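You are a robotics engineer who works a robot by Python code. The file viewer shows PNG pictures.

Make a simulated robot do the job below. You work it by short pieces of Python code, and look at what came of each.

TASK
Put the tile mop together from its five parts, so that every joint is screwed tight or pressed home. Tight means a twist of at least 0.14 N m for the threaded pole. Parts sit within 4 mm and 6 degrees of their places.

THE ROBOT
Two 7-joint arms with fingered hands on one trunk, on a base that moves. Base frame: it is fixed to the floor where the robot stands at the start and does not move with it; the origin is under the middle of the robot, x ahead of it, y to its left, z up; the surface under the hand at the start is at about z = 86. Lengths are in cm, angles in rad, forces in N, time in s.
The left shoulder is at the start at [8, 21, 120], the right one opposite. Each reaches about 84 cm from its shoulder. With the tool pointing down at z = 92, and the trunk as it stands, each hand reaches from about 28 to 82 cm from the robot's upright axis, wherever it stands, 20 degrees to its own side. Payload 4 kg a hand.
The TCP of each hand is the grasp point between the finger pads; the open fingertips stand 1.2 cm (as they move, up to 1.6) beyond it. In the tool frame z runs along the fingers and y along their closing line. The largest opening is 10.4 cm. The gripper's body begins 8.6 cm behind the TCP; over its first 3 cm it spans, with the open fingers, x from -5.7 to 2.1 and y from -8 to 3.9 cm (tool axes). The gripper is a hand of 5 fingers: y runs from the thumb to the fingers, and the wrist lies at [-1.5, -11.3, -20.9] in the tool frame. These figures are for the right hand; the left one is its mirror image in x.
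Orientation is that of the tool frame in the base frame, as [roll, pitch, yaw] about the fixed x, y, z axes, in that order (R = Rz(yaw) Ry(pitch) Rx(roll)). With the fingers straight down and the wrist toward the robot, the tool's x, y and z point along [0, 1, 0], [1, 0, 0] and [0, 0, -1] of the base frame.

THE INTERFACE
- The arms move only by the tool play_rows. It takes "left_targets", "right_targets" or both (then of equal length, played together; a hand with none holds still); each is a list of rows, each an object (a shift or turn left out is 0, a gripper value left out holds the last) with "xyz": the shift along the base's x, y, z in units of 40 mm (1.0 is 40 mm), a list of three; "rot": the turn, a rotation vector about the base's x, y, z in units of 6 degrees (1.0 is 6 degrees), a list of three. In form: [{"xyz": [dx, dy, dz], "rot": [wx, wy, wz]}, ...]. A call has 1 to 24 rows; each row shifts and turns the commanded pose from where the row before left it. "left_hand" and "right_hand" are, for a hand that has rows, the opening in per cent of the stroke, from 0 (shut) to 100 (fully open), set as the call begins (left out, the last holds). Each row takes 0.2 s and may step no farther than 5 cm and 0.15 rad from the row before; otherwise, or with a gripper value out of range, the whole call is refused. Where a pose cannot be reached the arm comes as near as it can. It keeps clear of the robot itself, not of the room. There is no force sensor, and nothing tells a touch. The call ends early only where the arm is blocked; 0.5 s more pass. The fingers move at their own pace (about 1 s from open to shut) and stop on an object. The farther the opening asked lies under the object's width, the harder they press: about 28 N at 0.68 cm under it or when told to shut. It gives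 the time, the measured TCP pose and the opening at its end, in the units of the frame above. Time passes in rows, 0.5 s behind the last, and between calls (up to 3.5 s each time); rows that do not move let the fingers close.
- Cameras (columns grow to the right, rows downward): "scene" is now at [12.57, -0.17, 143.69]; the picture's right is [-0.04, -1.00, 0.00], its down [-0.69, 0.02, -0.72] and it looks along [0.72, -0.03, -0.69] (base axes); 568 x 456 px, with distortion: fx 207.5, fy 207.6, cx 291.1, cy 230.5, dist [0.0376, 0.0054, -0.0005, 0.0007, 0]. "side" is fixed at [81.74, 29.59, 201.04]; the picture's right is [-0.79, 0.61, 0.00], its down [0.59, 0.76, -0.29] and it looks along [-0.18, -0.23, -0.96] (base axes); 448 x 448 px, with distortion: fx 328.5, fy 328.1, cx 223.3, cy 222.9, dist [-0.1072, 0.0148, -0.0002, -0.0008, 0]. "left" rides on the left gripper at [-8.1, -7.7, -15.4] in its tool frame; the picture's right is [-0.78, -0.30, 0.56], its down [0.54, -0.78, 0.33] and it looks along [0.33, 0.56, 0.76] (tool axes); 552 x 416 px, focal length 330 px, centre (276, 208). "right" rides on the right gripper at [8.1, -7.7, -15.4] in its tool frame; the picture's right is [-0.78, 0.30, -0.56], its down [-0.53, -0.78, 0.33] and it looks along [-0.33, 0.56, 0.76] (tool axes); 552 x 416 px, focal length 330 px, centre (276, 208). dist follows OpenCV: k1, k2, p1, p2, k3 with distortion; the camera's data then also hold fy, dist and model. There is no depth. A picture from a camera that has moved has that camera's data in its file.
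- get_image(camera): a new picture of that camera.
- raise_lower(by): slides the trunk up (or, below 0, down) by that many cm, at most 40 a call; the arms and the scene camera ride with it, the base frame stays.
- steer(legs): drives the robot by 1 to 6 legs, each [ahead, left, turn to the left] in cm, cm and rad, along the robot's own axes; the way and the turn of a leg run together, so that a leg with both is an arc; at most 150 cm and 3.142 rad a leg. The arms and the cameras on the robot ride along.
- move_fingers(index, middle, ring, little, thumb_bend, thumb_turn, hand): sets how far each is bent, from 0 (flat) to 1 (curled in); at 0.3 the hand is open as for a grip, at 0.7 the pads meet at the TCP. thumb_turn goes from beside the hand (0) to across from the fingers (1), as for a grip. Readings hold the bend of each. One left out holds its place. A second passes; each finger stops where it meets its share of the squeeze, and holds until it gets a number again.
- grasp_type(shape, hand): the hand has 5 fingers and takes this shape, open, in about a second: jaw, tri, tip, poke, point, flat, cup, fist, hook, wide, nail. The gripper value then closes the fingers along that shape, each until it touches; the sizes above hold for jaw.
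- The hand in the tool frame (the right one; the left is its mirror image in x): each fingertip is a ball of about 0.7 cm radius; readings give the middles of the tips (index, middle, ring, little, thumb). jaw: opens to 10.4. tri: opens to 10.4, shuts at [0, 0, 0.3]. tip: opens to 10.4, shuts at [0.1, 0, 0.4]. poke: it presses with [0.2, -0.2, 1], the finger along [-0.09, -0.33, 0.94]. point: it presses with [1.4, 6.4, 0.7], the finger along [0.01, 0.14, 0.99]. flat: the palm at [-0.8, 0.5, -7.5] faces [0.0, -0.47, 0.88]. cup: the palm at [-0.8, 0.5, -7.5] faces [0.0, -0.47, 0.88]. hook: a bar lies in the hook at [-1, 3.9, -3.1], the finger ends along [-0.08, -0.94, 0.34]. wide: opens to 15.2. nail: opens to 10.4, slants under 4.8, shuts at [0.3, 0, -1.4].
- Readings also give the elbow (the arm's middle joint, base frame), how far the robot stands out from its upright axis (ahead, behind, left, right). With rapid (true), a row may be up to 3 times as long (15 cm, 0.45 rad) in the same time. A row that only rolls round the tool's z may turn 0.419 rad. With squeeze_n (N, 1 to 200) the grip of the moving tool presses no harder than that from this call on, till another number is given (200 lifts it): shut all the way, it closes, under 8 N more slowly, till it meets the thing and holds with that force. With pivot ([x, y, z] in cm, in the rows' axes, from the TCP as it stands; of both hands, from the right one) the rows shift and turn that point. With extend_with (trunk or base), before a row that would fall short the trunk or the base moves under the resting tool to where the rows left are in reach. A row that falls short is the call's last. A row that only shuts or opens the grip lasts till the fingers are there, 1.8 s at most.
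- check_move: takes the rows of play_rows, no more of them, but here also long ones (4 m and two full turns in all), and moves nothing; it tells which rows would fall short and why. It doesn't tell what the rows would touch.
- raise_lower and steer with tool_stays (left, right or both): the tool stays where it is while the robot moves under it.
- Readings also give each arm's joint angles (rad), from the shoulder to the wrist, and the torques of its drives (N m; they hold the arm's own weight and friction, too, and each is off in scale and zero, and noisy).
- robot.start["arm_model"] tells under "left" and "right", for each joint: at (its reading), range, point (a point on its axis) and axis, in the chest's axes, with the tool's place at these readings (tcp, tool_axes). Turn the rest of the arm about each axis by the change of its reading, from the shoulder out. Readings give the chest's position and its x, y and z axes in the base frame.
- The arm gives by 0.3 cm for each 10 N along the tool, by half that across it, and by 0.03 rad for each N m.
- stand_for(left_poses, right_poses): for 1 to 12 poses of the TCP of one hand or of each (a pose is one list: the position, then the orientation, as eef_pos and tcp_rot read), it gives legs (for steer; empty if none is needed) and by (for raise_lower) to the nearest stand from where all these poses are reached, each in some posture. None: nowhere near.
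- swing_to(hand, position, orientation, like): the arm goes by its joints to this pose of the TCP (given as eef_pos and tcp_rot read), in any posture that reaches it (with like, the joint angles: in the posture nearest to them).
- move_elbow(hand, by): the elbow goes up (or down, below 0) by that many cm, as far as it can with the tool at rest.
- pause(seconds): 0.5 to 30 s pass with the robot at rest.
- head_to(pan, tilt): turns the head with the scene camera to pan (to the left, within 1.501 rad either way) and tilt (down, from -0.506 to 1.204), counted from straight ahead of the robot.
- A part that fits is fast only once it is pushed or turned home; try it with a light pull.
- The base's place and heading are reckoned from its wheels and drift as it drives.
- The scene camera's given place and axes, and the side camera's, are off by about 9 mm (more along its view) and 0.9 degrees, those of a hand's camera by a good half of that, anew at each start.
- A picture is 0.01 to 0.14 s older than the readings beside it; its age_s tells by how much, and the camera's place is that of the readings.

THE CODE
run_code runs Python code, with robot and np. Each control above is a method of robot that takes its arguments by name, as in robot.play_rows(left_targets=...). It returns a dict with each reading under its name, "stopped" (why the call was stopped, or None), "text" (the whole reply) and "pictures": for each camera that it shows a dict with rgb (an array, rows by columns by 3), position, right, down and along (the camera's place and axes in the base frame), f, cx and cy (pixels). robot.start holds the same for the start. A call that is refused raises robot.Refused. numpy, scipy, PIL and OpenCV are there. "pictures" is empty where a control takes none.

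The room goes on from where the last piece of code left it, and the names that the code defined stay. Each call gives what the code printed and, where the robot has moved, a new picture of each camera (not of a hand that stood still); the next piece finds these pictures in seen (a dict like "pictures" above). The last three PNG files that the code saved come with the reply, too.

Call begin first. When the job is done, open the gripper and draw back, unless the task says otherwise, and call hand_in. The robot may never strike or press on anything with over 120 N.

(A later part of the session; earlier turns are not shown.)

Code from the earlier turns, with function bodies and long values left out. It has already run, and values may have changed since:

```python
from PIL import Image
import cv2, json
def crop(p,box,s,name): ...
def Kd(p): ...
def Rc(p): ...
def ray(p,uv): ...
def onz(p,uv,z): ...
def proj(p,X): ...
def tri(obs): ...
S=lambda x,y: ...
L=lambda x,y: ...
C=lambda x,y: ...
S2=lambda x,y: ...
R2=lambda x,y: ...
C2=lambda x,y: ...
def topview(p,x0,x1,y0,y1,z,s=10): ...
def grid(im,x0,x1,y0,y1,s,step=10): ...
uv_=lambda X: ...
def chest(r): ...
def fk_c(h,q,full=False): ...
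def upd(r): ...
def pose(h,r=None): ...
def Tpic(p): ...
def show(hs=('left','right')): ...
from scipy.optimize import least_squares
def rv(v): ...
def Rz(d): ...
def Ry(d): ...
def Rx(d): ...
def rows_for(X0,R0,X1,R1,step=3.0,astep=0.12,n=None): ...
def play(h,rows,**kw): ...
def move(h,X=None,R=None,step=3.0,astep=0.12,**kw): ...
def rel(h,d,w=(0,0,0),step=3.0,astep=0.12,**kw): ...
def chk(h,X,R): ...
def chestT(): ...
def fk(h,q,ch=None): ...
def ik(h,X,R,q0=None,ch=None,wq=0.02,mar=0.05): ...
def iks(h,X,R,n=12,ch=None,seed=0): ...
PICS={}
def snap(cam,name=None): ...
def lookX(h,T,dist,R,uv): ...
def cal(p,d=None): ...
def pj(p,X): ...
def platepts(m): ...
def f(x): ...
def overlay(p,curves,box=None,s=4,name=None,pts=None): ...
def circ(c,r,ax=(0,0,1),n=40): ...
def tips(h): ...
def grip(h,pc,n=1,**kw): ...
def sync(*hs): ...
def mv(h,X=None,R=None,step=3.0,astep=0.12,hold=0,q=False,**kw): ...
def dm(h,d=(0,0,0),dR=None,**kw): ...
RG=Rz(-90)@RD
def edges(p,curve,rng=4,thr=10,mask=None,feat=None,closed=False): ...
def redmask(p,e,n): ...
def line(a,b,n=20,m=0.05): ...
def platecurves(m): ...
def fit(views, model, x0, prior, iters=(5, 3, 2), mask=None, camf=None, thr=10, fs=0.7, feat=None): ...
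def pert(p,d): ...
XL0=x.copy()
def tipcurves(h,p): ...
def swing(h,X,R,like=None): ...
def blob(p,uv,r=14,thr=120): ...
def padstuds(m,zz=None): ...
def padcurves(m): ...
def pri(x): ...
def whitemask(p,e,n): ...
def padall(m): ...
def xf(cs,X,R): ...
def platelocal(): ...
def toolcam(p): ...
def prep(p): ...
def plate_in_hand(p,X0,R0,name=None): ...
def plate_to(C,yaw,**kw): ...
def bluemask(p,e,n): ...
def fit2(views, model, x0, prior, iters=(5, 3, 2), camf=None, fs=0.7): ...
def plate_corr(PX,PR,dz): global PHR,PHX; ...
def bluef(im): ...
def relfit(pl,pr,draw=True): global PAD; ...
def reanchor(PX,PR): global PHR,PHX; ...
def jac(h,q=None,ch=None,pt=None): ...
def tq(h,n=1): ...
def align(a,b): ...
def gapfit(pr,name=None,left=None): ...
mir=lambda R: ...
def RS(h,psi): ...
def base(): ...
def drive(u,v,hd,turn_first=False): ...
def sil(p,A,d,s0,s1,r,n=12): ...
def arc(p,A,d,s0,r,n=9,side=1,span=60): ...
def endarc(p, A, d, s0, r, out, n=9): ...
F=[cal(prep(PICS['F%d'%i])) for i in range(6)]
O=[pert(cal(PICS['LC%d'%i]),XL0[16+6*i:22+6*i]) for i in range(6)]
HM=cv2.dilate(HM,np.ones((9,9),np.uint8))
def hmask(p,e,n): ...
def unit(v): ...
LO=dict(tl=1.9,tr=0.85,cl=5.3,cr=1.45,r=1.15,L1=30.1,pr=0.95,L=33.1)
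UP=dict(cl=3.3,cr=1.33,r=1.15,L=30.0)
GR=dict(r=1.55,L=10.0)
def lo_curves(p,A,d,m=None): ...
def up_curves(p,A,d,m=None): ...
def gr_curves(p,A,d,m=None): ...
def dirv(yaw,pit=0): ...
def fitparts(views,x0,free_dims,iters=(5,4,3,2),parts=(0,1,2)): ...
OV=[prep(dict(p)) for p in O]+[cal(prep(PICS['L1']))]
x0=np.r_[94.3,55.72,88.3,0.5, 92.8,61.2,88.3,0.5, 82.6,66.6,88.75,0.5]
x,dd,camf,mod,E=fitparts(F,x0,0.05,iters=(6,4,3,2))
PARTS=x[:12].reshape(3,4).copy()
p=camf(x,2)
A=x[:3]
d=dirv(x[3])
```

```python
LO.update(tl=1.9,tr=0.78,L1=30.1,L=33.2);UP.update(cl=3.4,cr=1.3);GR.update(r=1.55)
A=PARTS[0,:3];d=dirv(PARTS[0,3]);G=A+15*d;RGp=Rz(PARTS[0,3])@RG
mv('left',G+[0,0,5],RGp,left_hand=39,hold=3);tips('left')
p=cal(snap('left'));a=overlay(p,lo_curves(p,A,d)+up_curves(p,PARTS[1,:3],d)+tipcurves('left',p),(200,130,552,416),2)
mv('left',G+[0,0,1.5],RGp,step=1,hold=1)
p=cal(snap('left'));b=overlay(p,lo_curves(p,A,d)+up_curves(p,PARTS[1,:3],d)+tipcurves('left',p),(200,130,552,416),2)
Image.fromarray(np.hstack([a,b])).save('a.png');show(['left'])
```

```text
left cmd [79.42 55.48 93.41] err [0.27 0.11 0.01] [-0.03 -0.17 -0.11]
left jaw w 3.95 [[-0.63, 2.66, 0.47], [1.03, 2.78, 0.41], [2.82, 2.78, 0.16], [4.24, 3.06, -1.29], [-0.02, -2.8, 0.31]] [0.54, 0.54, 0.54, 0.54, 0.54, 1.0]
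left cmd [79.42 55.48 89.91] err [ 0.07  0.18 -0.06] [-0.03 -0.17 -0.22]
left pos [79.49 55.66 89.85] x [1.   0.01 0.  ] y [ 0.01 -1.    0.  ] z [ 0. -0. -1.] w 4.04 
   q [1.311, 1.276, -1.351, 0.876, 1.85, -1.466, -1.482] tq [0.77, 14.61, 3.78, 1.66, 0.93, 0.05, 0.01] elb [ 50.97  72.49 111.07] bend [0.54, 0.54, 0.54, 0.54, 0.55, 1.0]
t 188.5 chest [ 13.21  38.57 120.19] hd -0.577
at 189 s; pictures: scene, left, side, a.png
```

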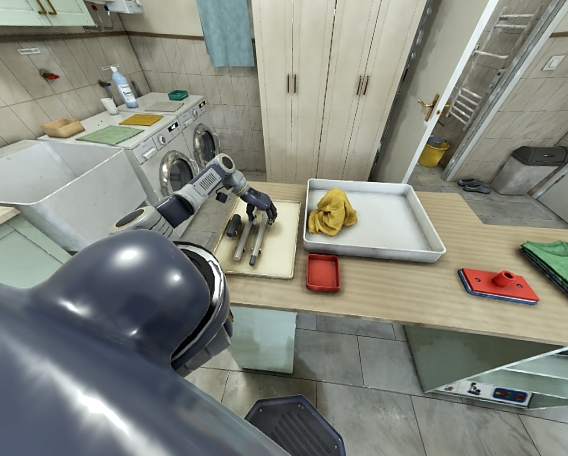

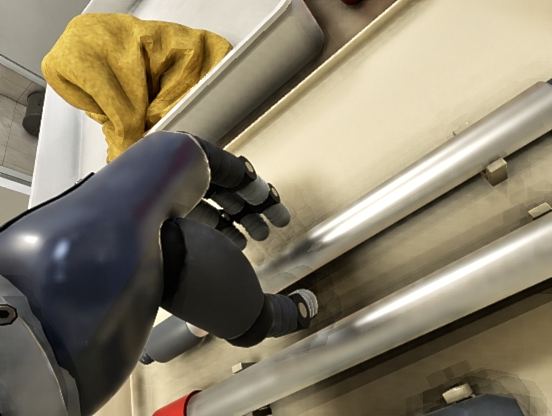

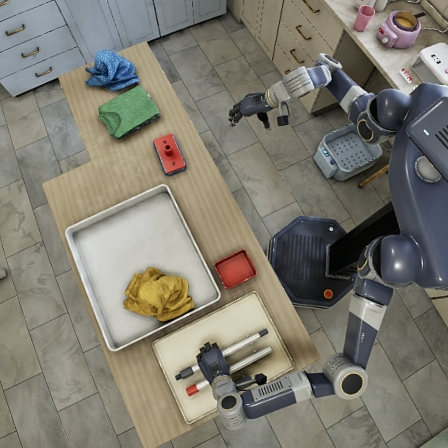

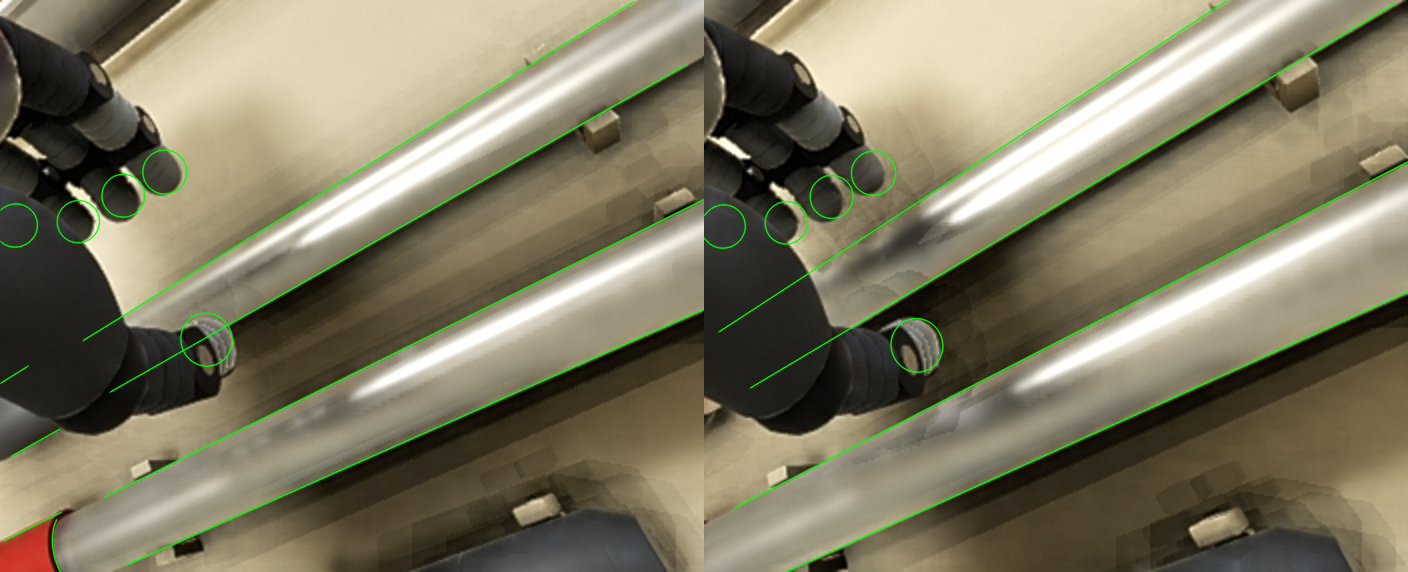

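```python
mv('left',G+[0,-0.12,-0.1],RGp,step=0.6,hold=1)
grip('left',0,3,squeeze_n=28);grip('left',0,3)
p=cal(snap('left'));a=overlay(p,lo_curves(p,A,d)+tipcurves('left',p),(100,70,552,416),2)
dm('left',[0,0,5],step=0.8,hold=2);tips('left')
p=cal(snap('left'));b=overlay(p,lo_curves(p,A+[0,0,5],d)+tipcurves('left',p),(100,70,552,416),2)
Image.fromarray(np.hstack([a,b])).save('a.png');show(['left'])
```

```text
left cmd [79.42 55.36 88.31] err [ 0.14 -0.16 -0.08] [-0.03 -0.17 -0.11]
left jaw w 1.3 [[-1.02, 1.17, 0.41], [1.06, 1.39, 0.18], [2.68, 1.34, 0.18], [4.2, 0.94, -1.22], [-0.07, -1.66, 0.31]] [0.66, 0.66, 0.65, 0.69, 0.63, 1.0]
left jaw w 1.28 [[-1.02, 1.17, 0.41], [1.02, 1.33, 0.28], [2.78, 1.38, 0.05], [4.09, 0.91, -1.23], [-0.07, -1.66, 0.31]] [0.66, 0.66, 0.65, 0.7, 0.63, 1.0]
left cmd [79.42 55.36 93.31] err [ 0.07 -0.09  0.02] [-0.03 -0.17 -0.11]
left jaw w 0.33 [[-0.76, 0.38, 0.3], [1.0, 0.29, 0.11], [2.66, 0.8, -0.1], [4.08, 0.82, -1.33], [0.12, -0.2, -0.08]] [0.71, 0.72, 0.7, 0.71, 0.69, 1.0]
left pos [79.49 55.27 93.33] x [1.   0.02 0.  ] y [ 0.02 -1.    0.  ] z [ 0. -0. -1.] w 0.33 
   q [1.319, 1.326, -1.325, 0.918, 1.866, -1.506, -1.422] tq [0.49, 14.35, 4.11, 1.87, 1.01, 0.06, 0.03] elb [ 51.13  72.63 112.29] bend [0.71, 0.72, 0.7, 0.71, 0.69, 1.0]
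t 197.7 chest [ 13.21  38.57 120.2 ] hd -0.577
at 198 s; pictures: scene, left, side, a.png
```

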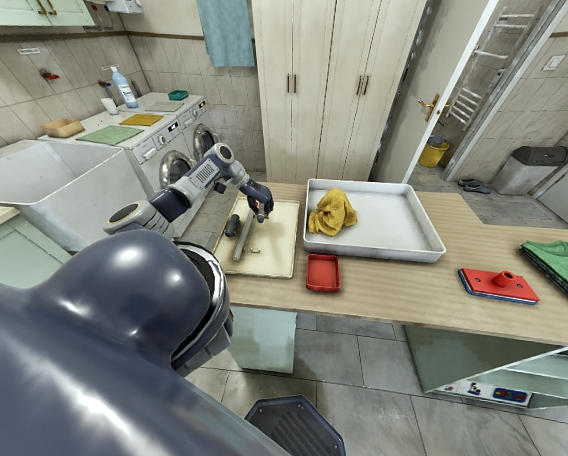

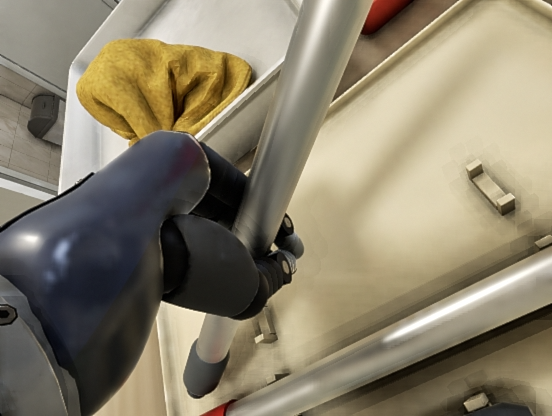

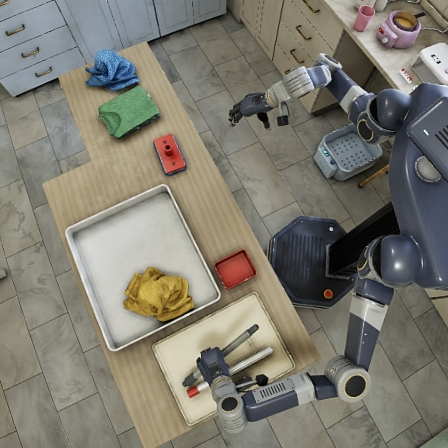

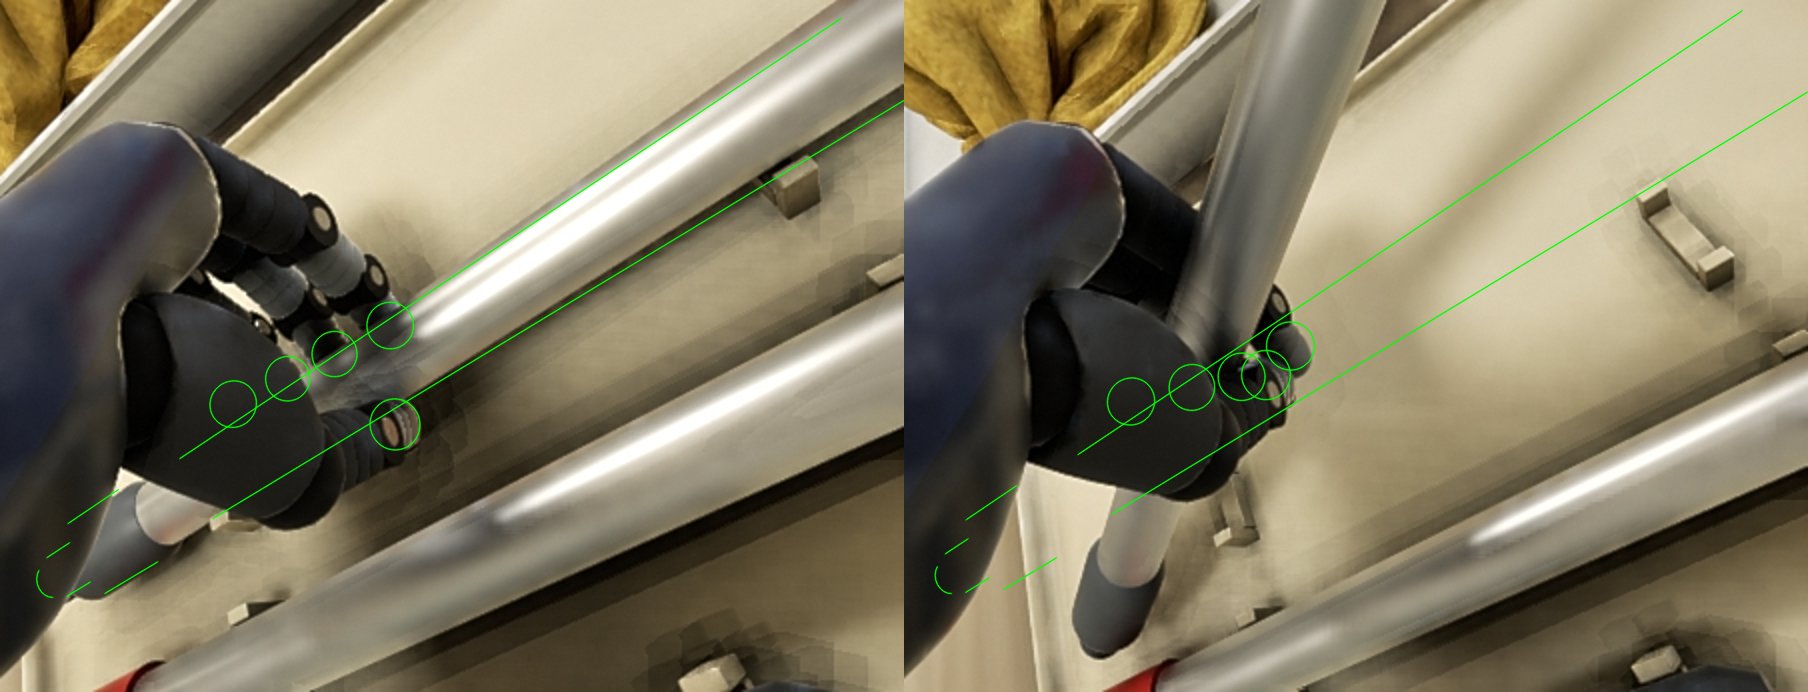

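```python
pl=cal(prep(snap('left','T1')));ps=prep(snap('scene'));pd_=prep(snap('side'))
def linefit(obs,r):
    # obs: list of (pic,uv) points on silhouette edges of a cylinder radius r -> residual fn
    rs=[ray(p,uv) for p,uv in obs]
    def res(A,d): return [abs((o-A)@unit(np.cross(v,d)))-r for o,v in rs]
    return res
res=linefit([(pl,(302,0)),(pl,(371,0)),(pl,(248,185)),(pl,(291,195)),(pl,(205,320)),(pl,(237,323)),(pl,(198,342))],1.1)
def f(x):
    A=x[:3];d=dirv(x[3],x[4]);return np.r_[np.array(res(A,d))*10,(pj(pl,A+6*d)[0]-[212,350])*.3,(A+15.5*d)[0]-79.4]
s=least_squares(f,[93,58,88,5,20]);print(s.x,s.fun);A1=s.x[:3];d1=dirv(*s.x[3:])
Xh,Rh=pose('left');print('in tool',Rh.T@(A1+15.5*d1-Xh),Rh.T@d1)
overlay(pl,lo_curves(pl,A1,d1),(130,0,430,416),3,'a.png');crop(pd_,(160,300,300,430),7,'b.png');crop(ps,(210,170,310,280),8,'c.png')
```

```text
[ 89.84  57.42  88.95 -20.55  48.56] [ 0.31 -1.35  1.05 -1.21  1.41  0.43 -3.38 -0.44  2.72  0.84]
in tool [ 0.86 -5.74 -7.24] [-0.61 -0.24 -0.75]
code42:4: RuntimeWarning: invalid value encountered in sqrt
  c=r/D;s=np.sqrt(1-c*c)
code11:40: RuntimeWarning: invalid value encountered in cast
  else: cv2.polylines(im,[np.round(uv*16).astype(np.int32)],False,(0,255,0),1,cv2.LINE_AA,4)
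at 201 s; pictures: a.png, b.png, c.png
```

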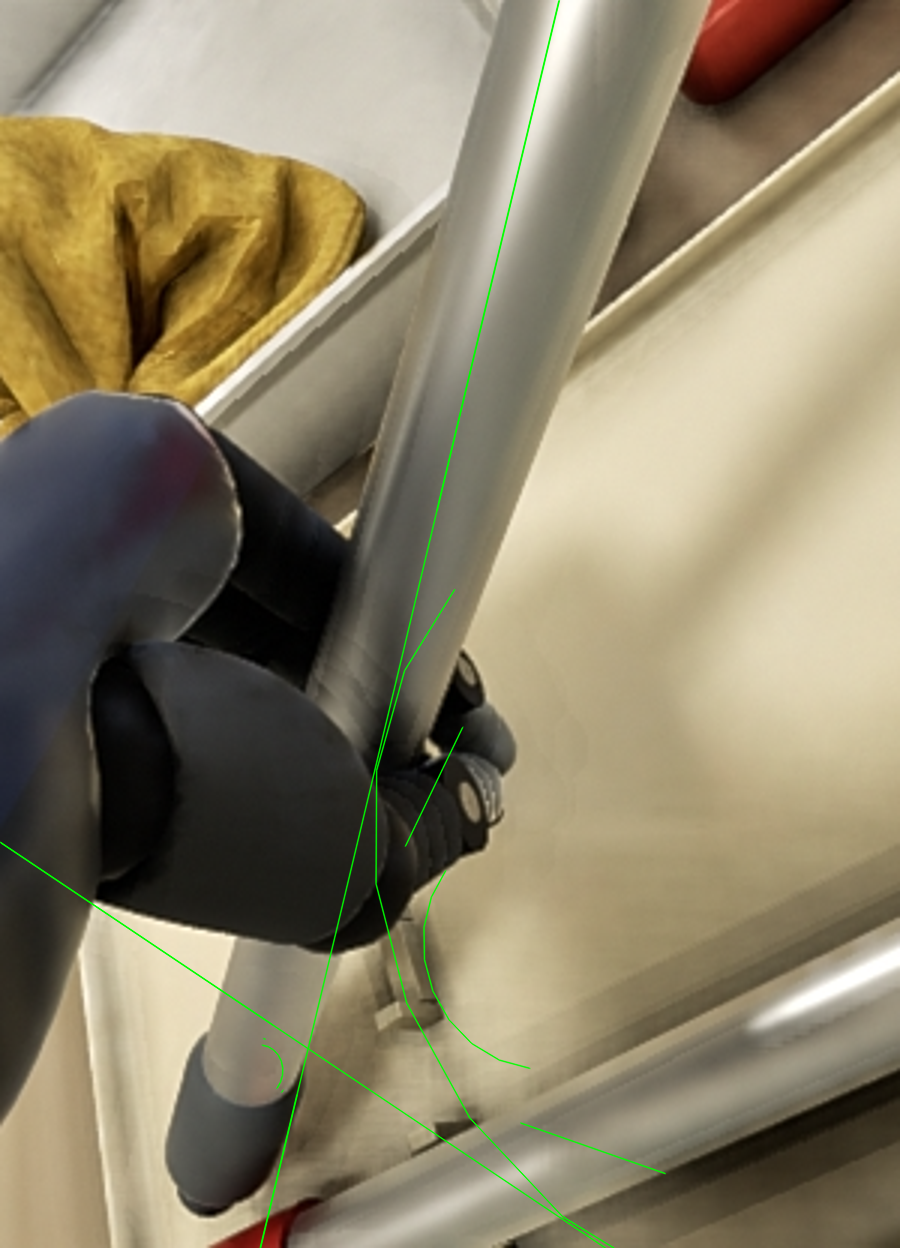

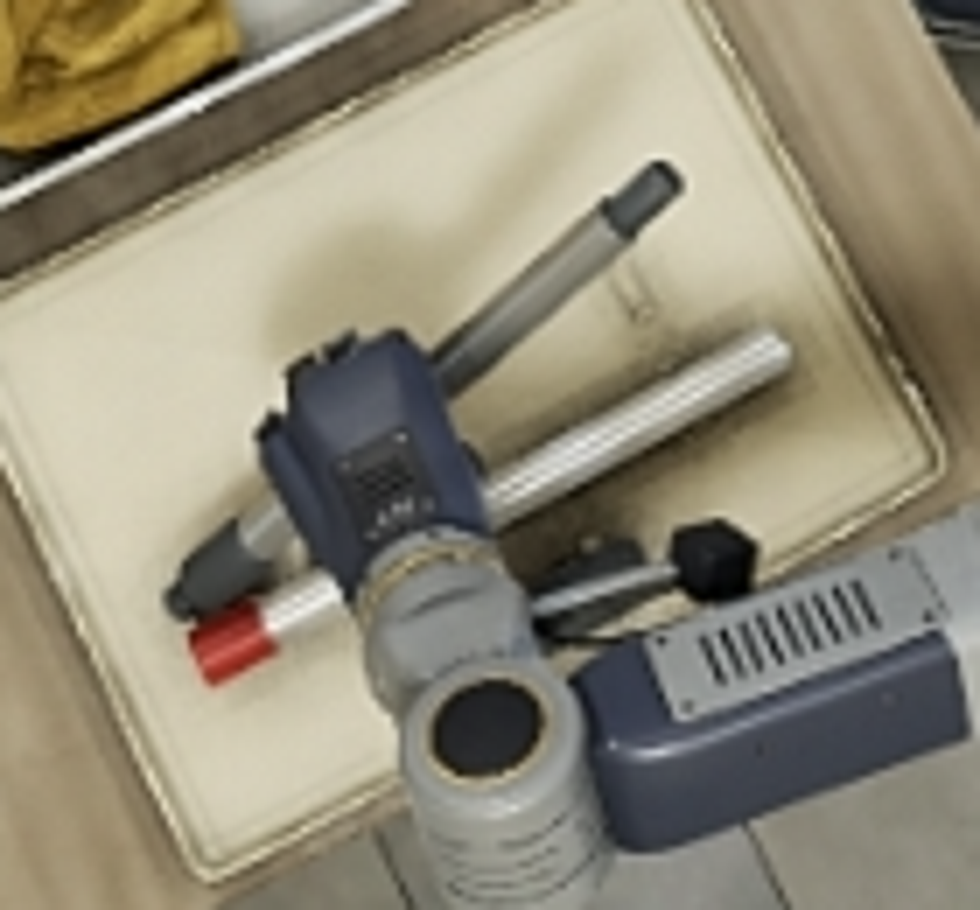

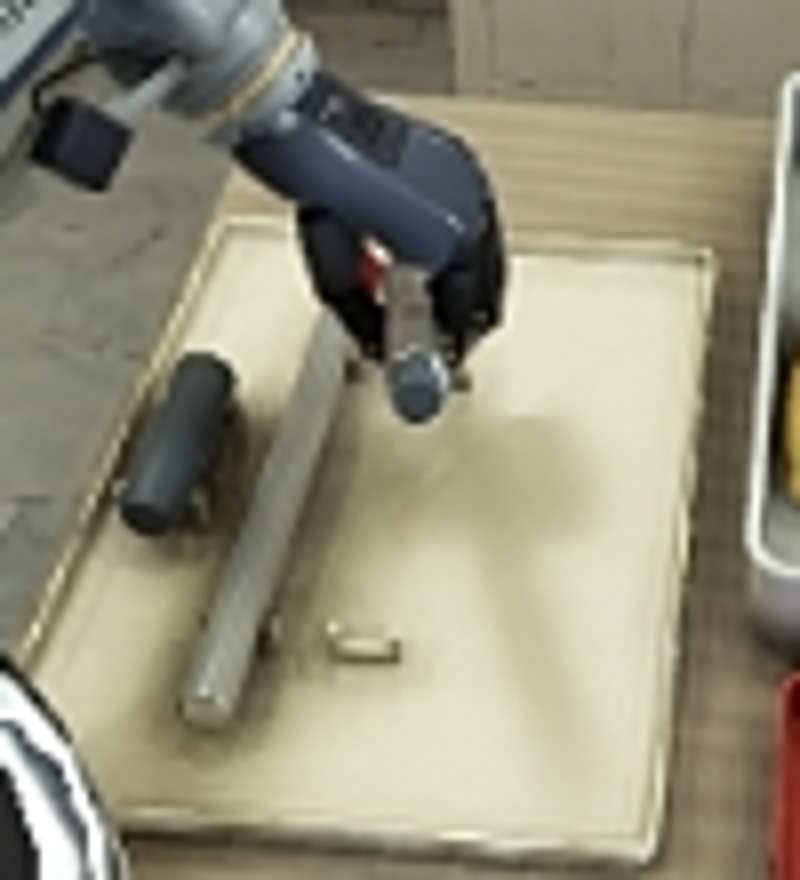

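```python
pts=[(130+x/3,y/3) for x,y in[(493,0),(711,0),(353,540),(470,620),(235,945),(330,950),(208,1035)]]
res=linefit([(pl,u) for u in pts],1.1)
def f(x):
    A=x[:3];d=dirv(x[3],x[4]);return np.r_[np.array(res(A,d))*10,(pj(pl,A+6*d)[0]-[130+253/3,1070/3])*.3,(pj(pd_,A+33.2*d)[0]-pj(pd_,A)[0]-np.array([668-180,172-602])/7)*.5]
s=least_squares(f,[93,59,87.3,14,27]);print(s.x,s.fun);A1=s.x[:3];d1=dirv(*s.x[3:])
for s_ in(11,13,15,17):print('in tool',s_,Rh.T@(A1+s_*d1-Xh))
print(Rh.T@d1)
overlay(pl,lo_curves(pl,A1,d1)[:4]+sil(pl,A1,d1,6,24,1.1),(130,0,430,416),2,'a.png');
```

```text
[83.57 62.87 97.77 13.21 29.28] [ 4.6  -4.41  2.84 -5.8   1.33 -6.3   0.89  5.96  3.65  8.4  -1.68]
in tool 11 [-5.14 -5.48 -9.84]
in tool 13 [ -6.85  -5.11 -10.82]
in tool 15 [ -8.55  -4.74 -11.8 ]
in tool 17 [-10.25  -4.37 -12.78]
[-0.85  0.19 -0.49]
at 201 s; pictures: a.png
```

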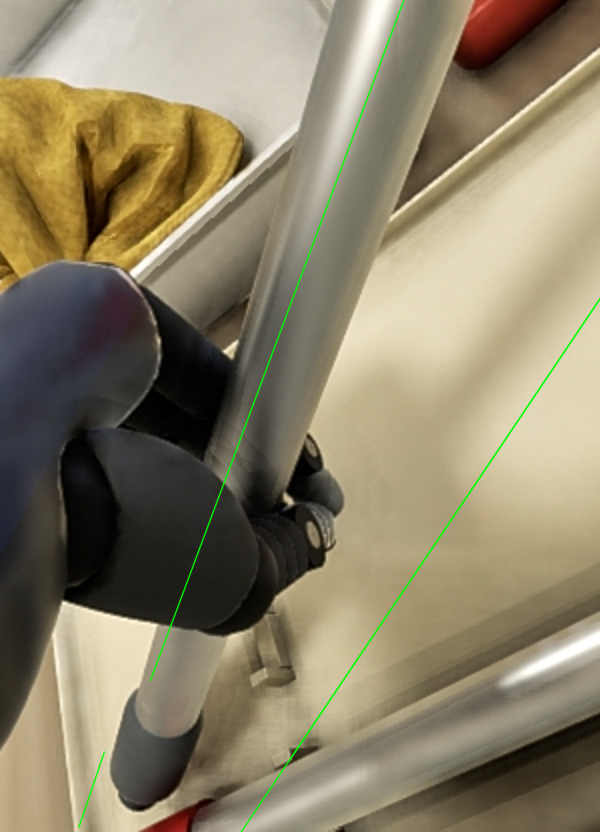

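```python
def cyl2(p,e1,e2,r):
    o=p['position'];v1=[ray(p,u)[1] for u in e1];v2=[ray(p,u)[1] for u in e2]
    n1=np.linalg.svd(np.array(v1))[2][-1];n2=np.linalg.svd(np.array(v2))[2][-1]
    if n1@v2[0]<0:n1=-n1
    if n2@v1[0]<0:n2=-n2
    d=unit(np.cross(n1,n2));A=o+np.linalg.solve(np.array([n1,n2,d]),[r,r,0]);return A,d
def onaxis(p,uv,A,d):
    o,v=ray(p,uv);t=np.linalg.lstsq(np.array([d,-v]).T,o-A,rcond=None)[0];return A+t[0]*d
A1,d1=cyl2(pl,[pts[0],pts[2],pts[4],pts[6]],[pts[1],pts[3],pts[5]],1.1)
if d1[2]<0:d1=-d1
A1=onaxis(pl,(130+253/3,1070/3),A1,d1)-6*d1;print(A1,d1)
for s_ in(11,13,15,17,19):print('in tool',s_,Rh.T@(A1+s_*d1-Xh))
print(Rh.T@d1)
overlay(pl,lo_curves(pl,A1,d1)[:4]+sil(pl,A1,d1,6,24,1.1),(130,0,430,416),2,'a.png');
```

```text
[96.72 57.46 83.86] [-0.82 -0.14  0.56]
in tool 11 [ 8.26 -0.55  3.31]
in tool 13 [ 6.63 -0.3   2.18]
in tool 15 [ 5.   -0.05  1.05]
in tool 17 [ 3.37  0.2  -0.08]
in tool 19 [ 1.73  0.45 -1.2 ]
[-0.82  0.13 -0.56]
at 201 s; pictures: a.png
```

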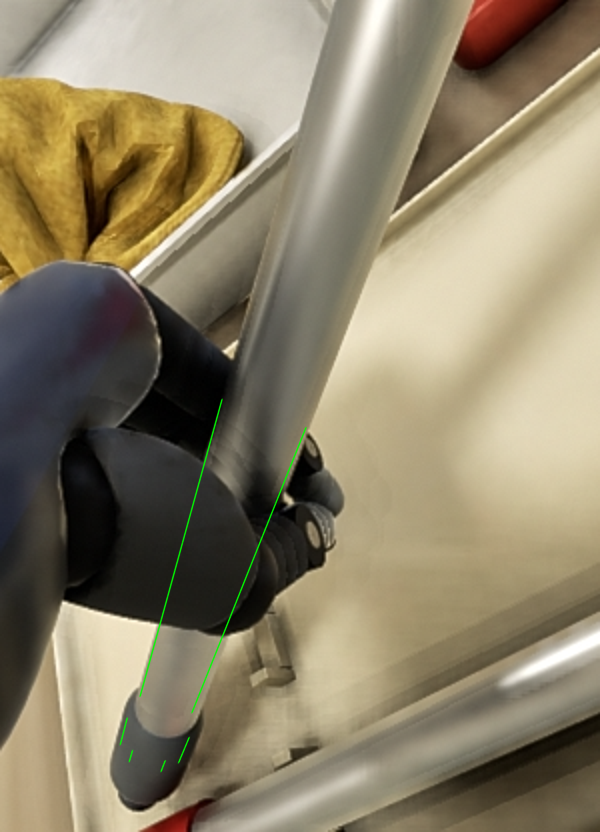

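```python
ims=[]
for k in range(2):
    dm('left',[0,-3.2,-0.3],step=0.5,hold=1);tips('left')
    ims.append(np.array(Image.fromarray(snap('side')['rgb'][290:420,160:300]).resize((840,780),Image.BICUBIC)))
Image.fromarray(np.hstack(ims)).save('a.png')
```

```text
left cmd [79.42 52.16 93.01] err [-0.02 -0.07  0.17] [-0.03 -0.17 -0.11]
left jaw w 0.02 [[-0.52, 0.25, 0.35], [1.1, 0.01, 0.1], [2.91, 0.29, 0.0], [4.18, 0.09, -1.37], [-0.04, -0.37, 0.08]] [0.71, 0.72, 0.71, 0.73, 0.7, 1.0]
left cmd [79.42 48.96 92.71] err [ 0.09 -0.03  0.08] [-0.03 -0.17 -0.11]
left jaw w 0.02 [[-0.67, 0.2, 0.32], [1.1, 0.01, 0.1], [2.8, 0.18, -0.11], [4.3, -0.19, -1.39], [-0.04, -0.37, 0.08]] [0.71, 0.72, 0.71, 0.73, 0.7, 1.0]
at 208 s; pictures: scene, left, side, a.png
```

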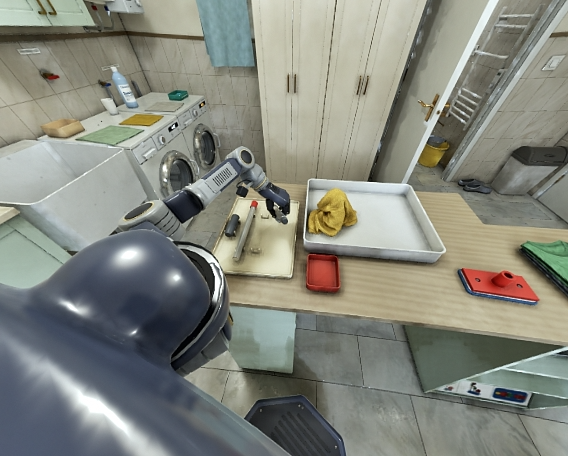

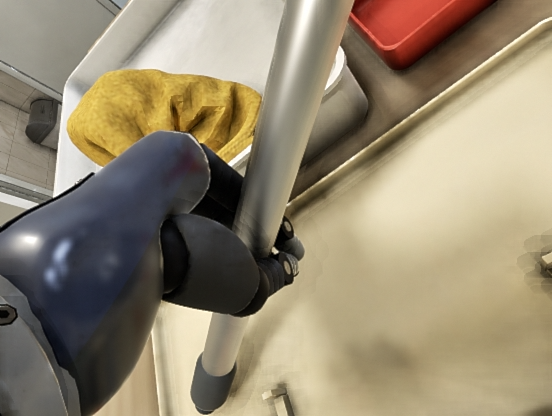

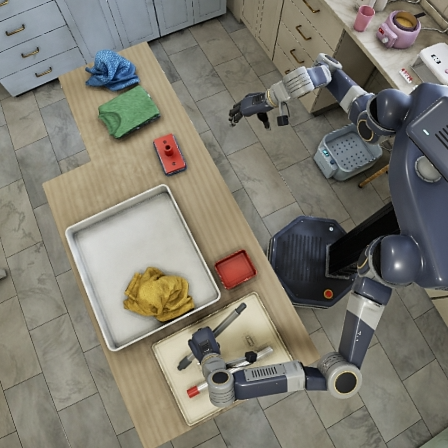

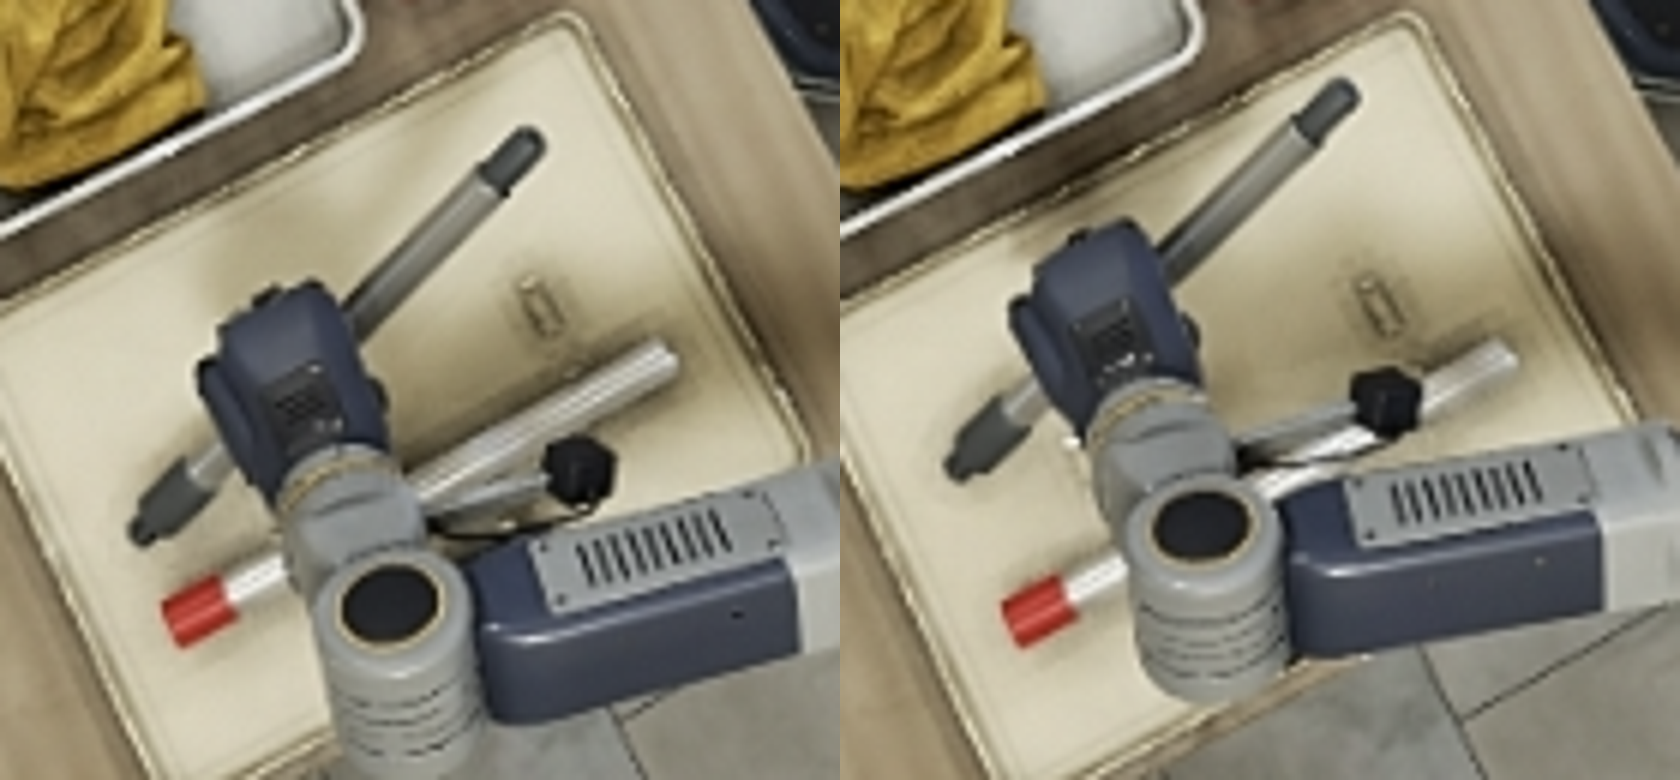

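```python
def fing(h,**kw):
    r=upd(robot.move_fingers(hand=h,**kw));tips(h);return r
dm('left',[0,-0.5,0],Rz(-10),astep=0.03,hold=1)
a=snap('left')['rgb']
fing('left',ring=0.48,little=0.4)
b=snap('left')['rgb']
dm('left',[-0.8,0,-2.6],step=0.4,hold=1);tips('left')
c=snap('left')['rgb']
Image.fromarray(np.hstack([a,b,c])).save('a.png');crop(snap('side'),(160,290,300,420),6,'b.png')
```

```text
left cmd [79.42 48.46 92.71] err [ 0.02 -0.06 -0.06] [-0.01  0.18 -0.08]
left fingers w 0.02 [[-0.74, 0.23, 0.31], [1.09, 0.06, 0.17], [2.9, 3.24, 0.35], [4.41, 3.32, -1.04], [0.19, -0.18, 0.06]] [0.71, 0.72, 0.49, 0.5, 0.73, 1.0]
left cmd [78.62 48.46 90.11] err [ 0.2  -0.04  0.13] [-0.11  0.25  0.04]
left fingers w 0.02 [[-0.74, 0.23, 0.31], [1.09, 0.06, 0.17], [2.96, 3.39, 0.39], [4.47, 3.46, -0.93], [0.19, -0.18, 0.06]] [0.71, 0.72, 0.48, 0.48, 0.72, 1.0]
at 217 s; pictures: scene, left, side, a.png, b.png
```

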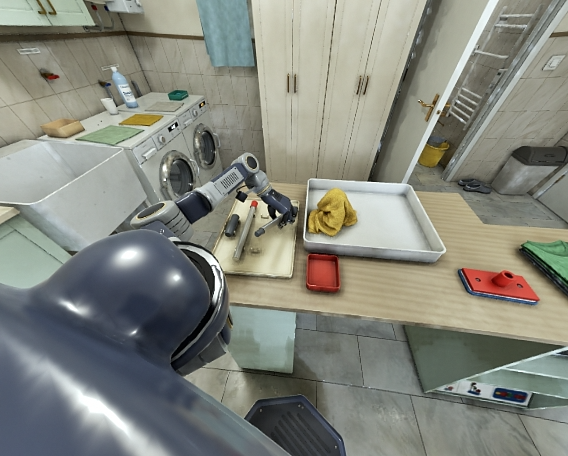

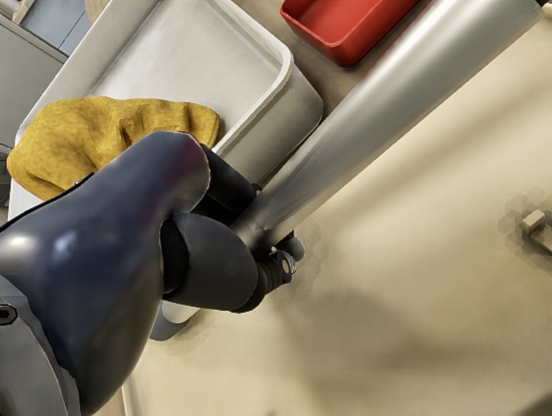

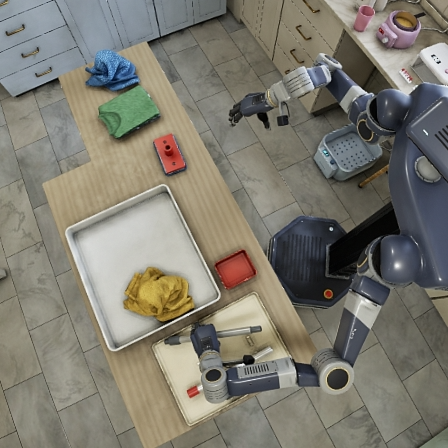

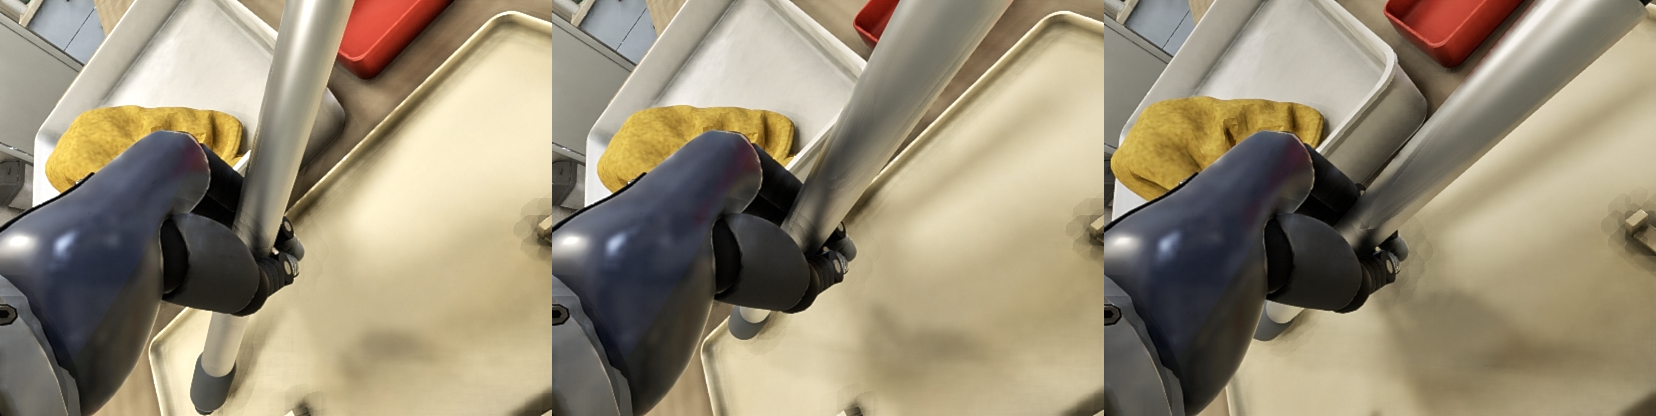

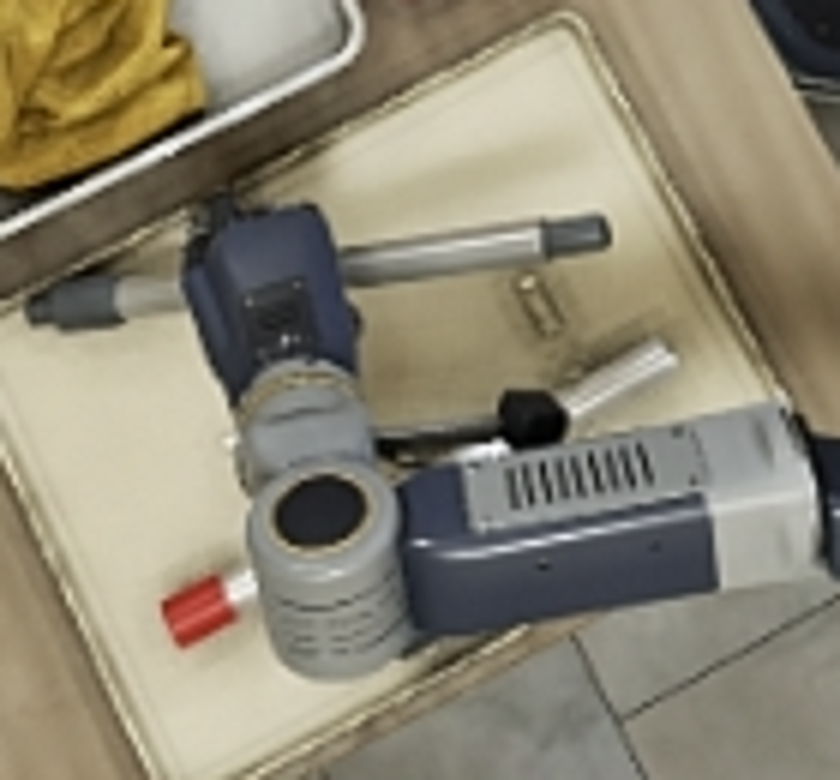

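```python
FT={}
for b in(0.6,0.7,0.75,0.8,0.85,0.9,1.0):
    r=upd(robot.move_fingers(hand='right',index=b,middle=b,ring=b,little=b,thumb_bend=0.3,thumb_turn=1.0));r=upd(robot.pause(seconds=0.6));tips('right');FT[b]=r['right_fingertips']
r=upd(robot.move_fingers(hand='right',index=.3,middle=.3,ring=.3,little=.3))
for b in(0.6,0.7,0.8,0.9,1.0):
    r=upd(robot.move_fingers(hand='right',thumb_bend=b));r=upd(robot.pause(seconds=0.6));print(b,r['right_fingertips'][4],r['right_bend'])
upd(robot.grasp_type(shape='hook',hand='right'));tips('right')
for pc in(60,30,0): grip('right',pc,4)
upd(robot.grasp_type(shape='jaw',hand='right'));tips('left')
```

```text
right fingers w 8.35 [[0.68, 3.86, 0.72], [-1.11, 1.95, 0.41], [-2.84, 2.25, 0.21], [-4.57, 3.36, -0.98], [-0.06, -6.01, 0.19]] [0.42, 0.6, 0.59, 0.5, 0.33, 0.97]
right fingers w 5.25 [[0.62, 0.67, 0.38], [-1.06, 0.73, 0.38], [-2.67, 0.76, -0.02], [-4.17, 1.03, -1.2], [-0.05, -6.0, 0.08]] [0.7, 0.7, 0.7, 0.7, 0.34, 0.97]
right fingers w 4.13 [[0.48, -0.43, -0.29], [-0.95, -0.21, -0.53], [-2.61, -0.41, -0.93], [-3.79, -0.08, -1.9], [-0.05, -5.99, 0.17]] [0.75, 0.75, 0.75, 0.75, 0.34, 0.98]
right fingers w 3.51 [[0.46, -1.22, -1.45], [-1.11, -1.05, -1.61], [-2.6, -1.16, -2.0], [-3.63, -0.76, -2.78], [-0.05, -5.99, 0.17]] [0.8, 0.8, 0.8, 0.8, 0.3, 0.98]
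right fingers w 3.7 [[0.54, -1.62, -2.61], [-0.95, -1.36, -2.77], [-2.39, -1.61, -3.07], [-3.38, -1.25, -3.8], [0.05, -6.03, 0.1]] [0.85, 0.85, 0.85, 0.85, 0.33, 0.99]
right fingers w 4.42 [[0.49, -1.7, -3.8], [-0.88, -1.48, -3.91], [-2.34, -1.7, -4.28], [-3.28, -1.54, -4.98], [0.05, -6.03, 0.1]] [0.9, 0.9, 0.9, 0.9, 0.33, 0.99]
right fingers w 5.55 [[0.44, -1.17, -5.1], [-0.97, -1.01, -5.5], [-2.48, -1.43, -5.81], [-3.52, -1.2, -6.49], [0.05, -6.03, 0.1]] [0.96, 0.98, 0.97, 0.98, 0.33, 0.99]
0.6 [-0.11, -2.23, 0.23] [0.73, 0.64, 0.7, 0.73, 0.61, 1.0]
0.7 [0.01, -0.78, 0.22] [0.61, 0.39, 0.45, 0.64, 0.7, 1.0]
0.8 [0.44, 1.16, -0.45] [0.47, 0.3, 0.33, 0.52, 0.82, 1.0]
0.9 [1.52, 1.5, -0.94] [0.36, 0.3, 0.3, 0.4, 0.97, 0.71]
1.0 [2.51, 1.96, -1.31] [0.33, 0.3, 0.3, 0.3, 1.0, 0.55]
right hook w 3.98 [[0.78, 3.22, -1.62], [-1.01, 3.81, -0.94], [-2.83, 3.3, -1.34], [-4.71, 2.47, -2.87], [4.86, 4.95, -4.2]] [0.59, 0.51, 0.55, 0.63, 0.75, 0.17]
right hook w 2.42 [[0.67, 1.36, -2.93], [-1.08, 1.62, -2.46], [-2.78, 1.16, -2.96], [-4.49, 0.69, -4.15], [4.86, 4.95, -4.2]] [0.78, 0.76, 0.77, 0.79, 0.74, 0.13]
right hook w 1.19 [[0.75, 0.62, -4.11], [-1.03, 0.81, -3.75], [-2.73, 0.39, -4.26], [-4.4, 0.1, -5.28], [5.06, 4.8, -4.14]] [0.86, 0.84, 0.85, 0.87, 0.74, 0.13]
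right hook w 0.08 [[0.69, 0.2, -5.33], [-0.96, 0.21, -5.33], [-2.71, -0.21, -5.48], [-4.39, -0.21, -6.17], [3.87, 5.3, -4.3]] [0.96, 0.96, 0.94, 0.95, 0.81, 0.13]
left fingers w 0.02 [[-0.74, 0.23, 0.31], [1.09, 0.06, 0.17], [2.96, 3.39, 0.39], [4.55, 4.02, -1.1], [0.19, -0.18, 0.06]] [0.71, 0.72, 0.48, 0.45, 0.73, 1.0]
at 250 s; pictures: scene, side
```

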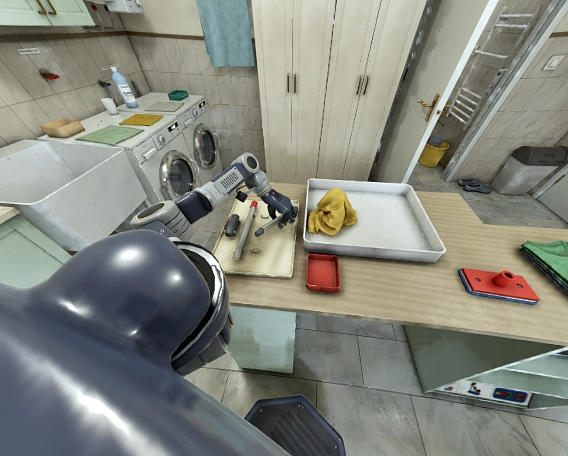

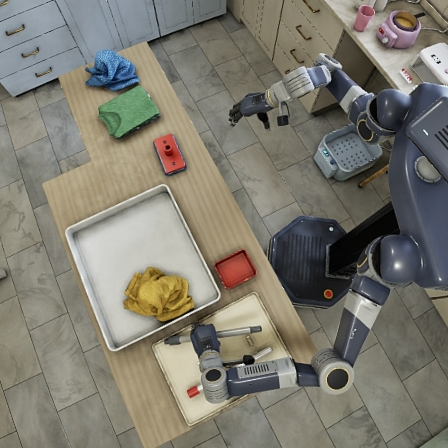

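```python
mv('left',[78.4,48.6,88.4],Rz(-1)@RG,step=0.4,astep=0.025,hold=1)
a=snap('left')['rgb']
fing('left',ring=0.68,little=0.62);upd(robot.pause(seconds=0.5));tips('left')
b=snap('left')['rgb']
fing('left',ring=0.8,little=0.8);upd(robot.pause(seconds=0.5));tips('left')
c=snap('left')['rgb']
Image.fromarray(np.hstack([a,b,c])).save('a.png');crop(snap('side'),(160,290,300,420),6,'b.png');crop(snap('scene'),(220,170,320,270),8,'c.png')
```

```text
left cmd [78.4 48.6 88.4] err [ 0.07  0.05 -0.08] [-0.09  0.23 -0.09]
left fingers w 0.02 [[-0.74, 0.23, 0.31], [1.09, 0.06, 0.17], [2.81, 1.14, -0.03], [4.82, 3.7, -1.0], [0.19, -0.18, 0.06]] [0.71, 0.72, 0.68, 0.47, 0.72, 1.0]
left fingers w 0.02 [[-0.74, 0.23, 0.31], [1.09, 0.06, 0.17], [2.81, 1.14, -0.03], [4.82, 3.7, -1.0], [0.19, -0.18, 0.06]] [0.71, 0.72, 0.68, 0.47, 0.72, 1.0]
left fingers w 0.02 [[-0.74, 0.23, 0.31], [1.09, 0.06, 0.17], [2.41, -1.71, -2.09], [4.32, 1.19, -0.89], [0.19, -0.18, 0.06]] [0.71, 0.72, 0.81, 0.66, 0.73, 1.0]
left fingers w 0.02 [[-0.74, 0.23, 0.31], [1.09, 0.06, 0.17], [2.47, -0.91, -1.94], [3.91, 0.28, -1.28], [0.19, -0.18, 0.06]] [0.71, 0.72, 0.79, 0.72, 0.73, 1.0]
at 260 s; pictures: scene, left, side, a.png, b.png, c.png
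```

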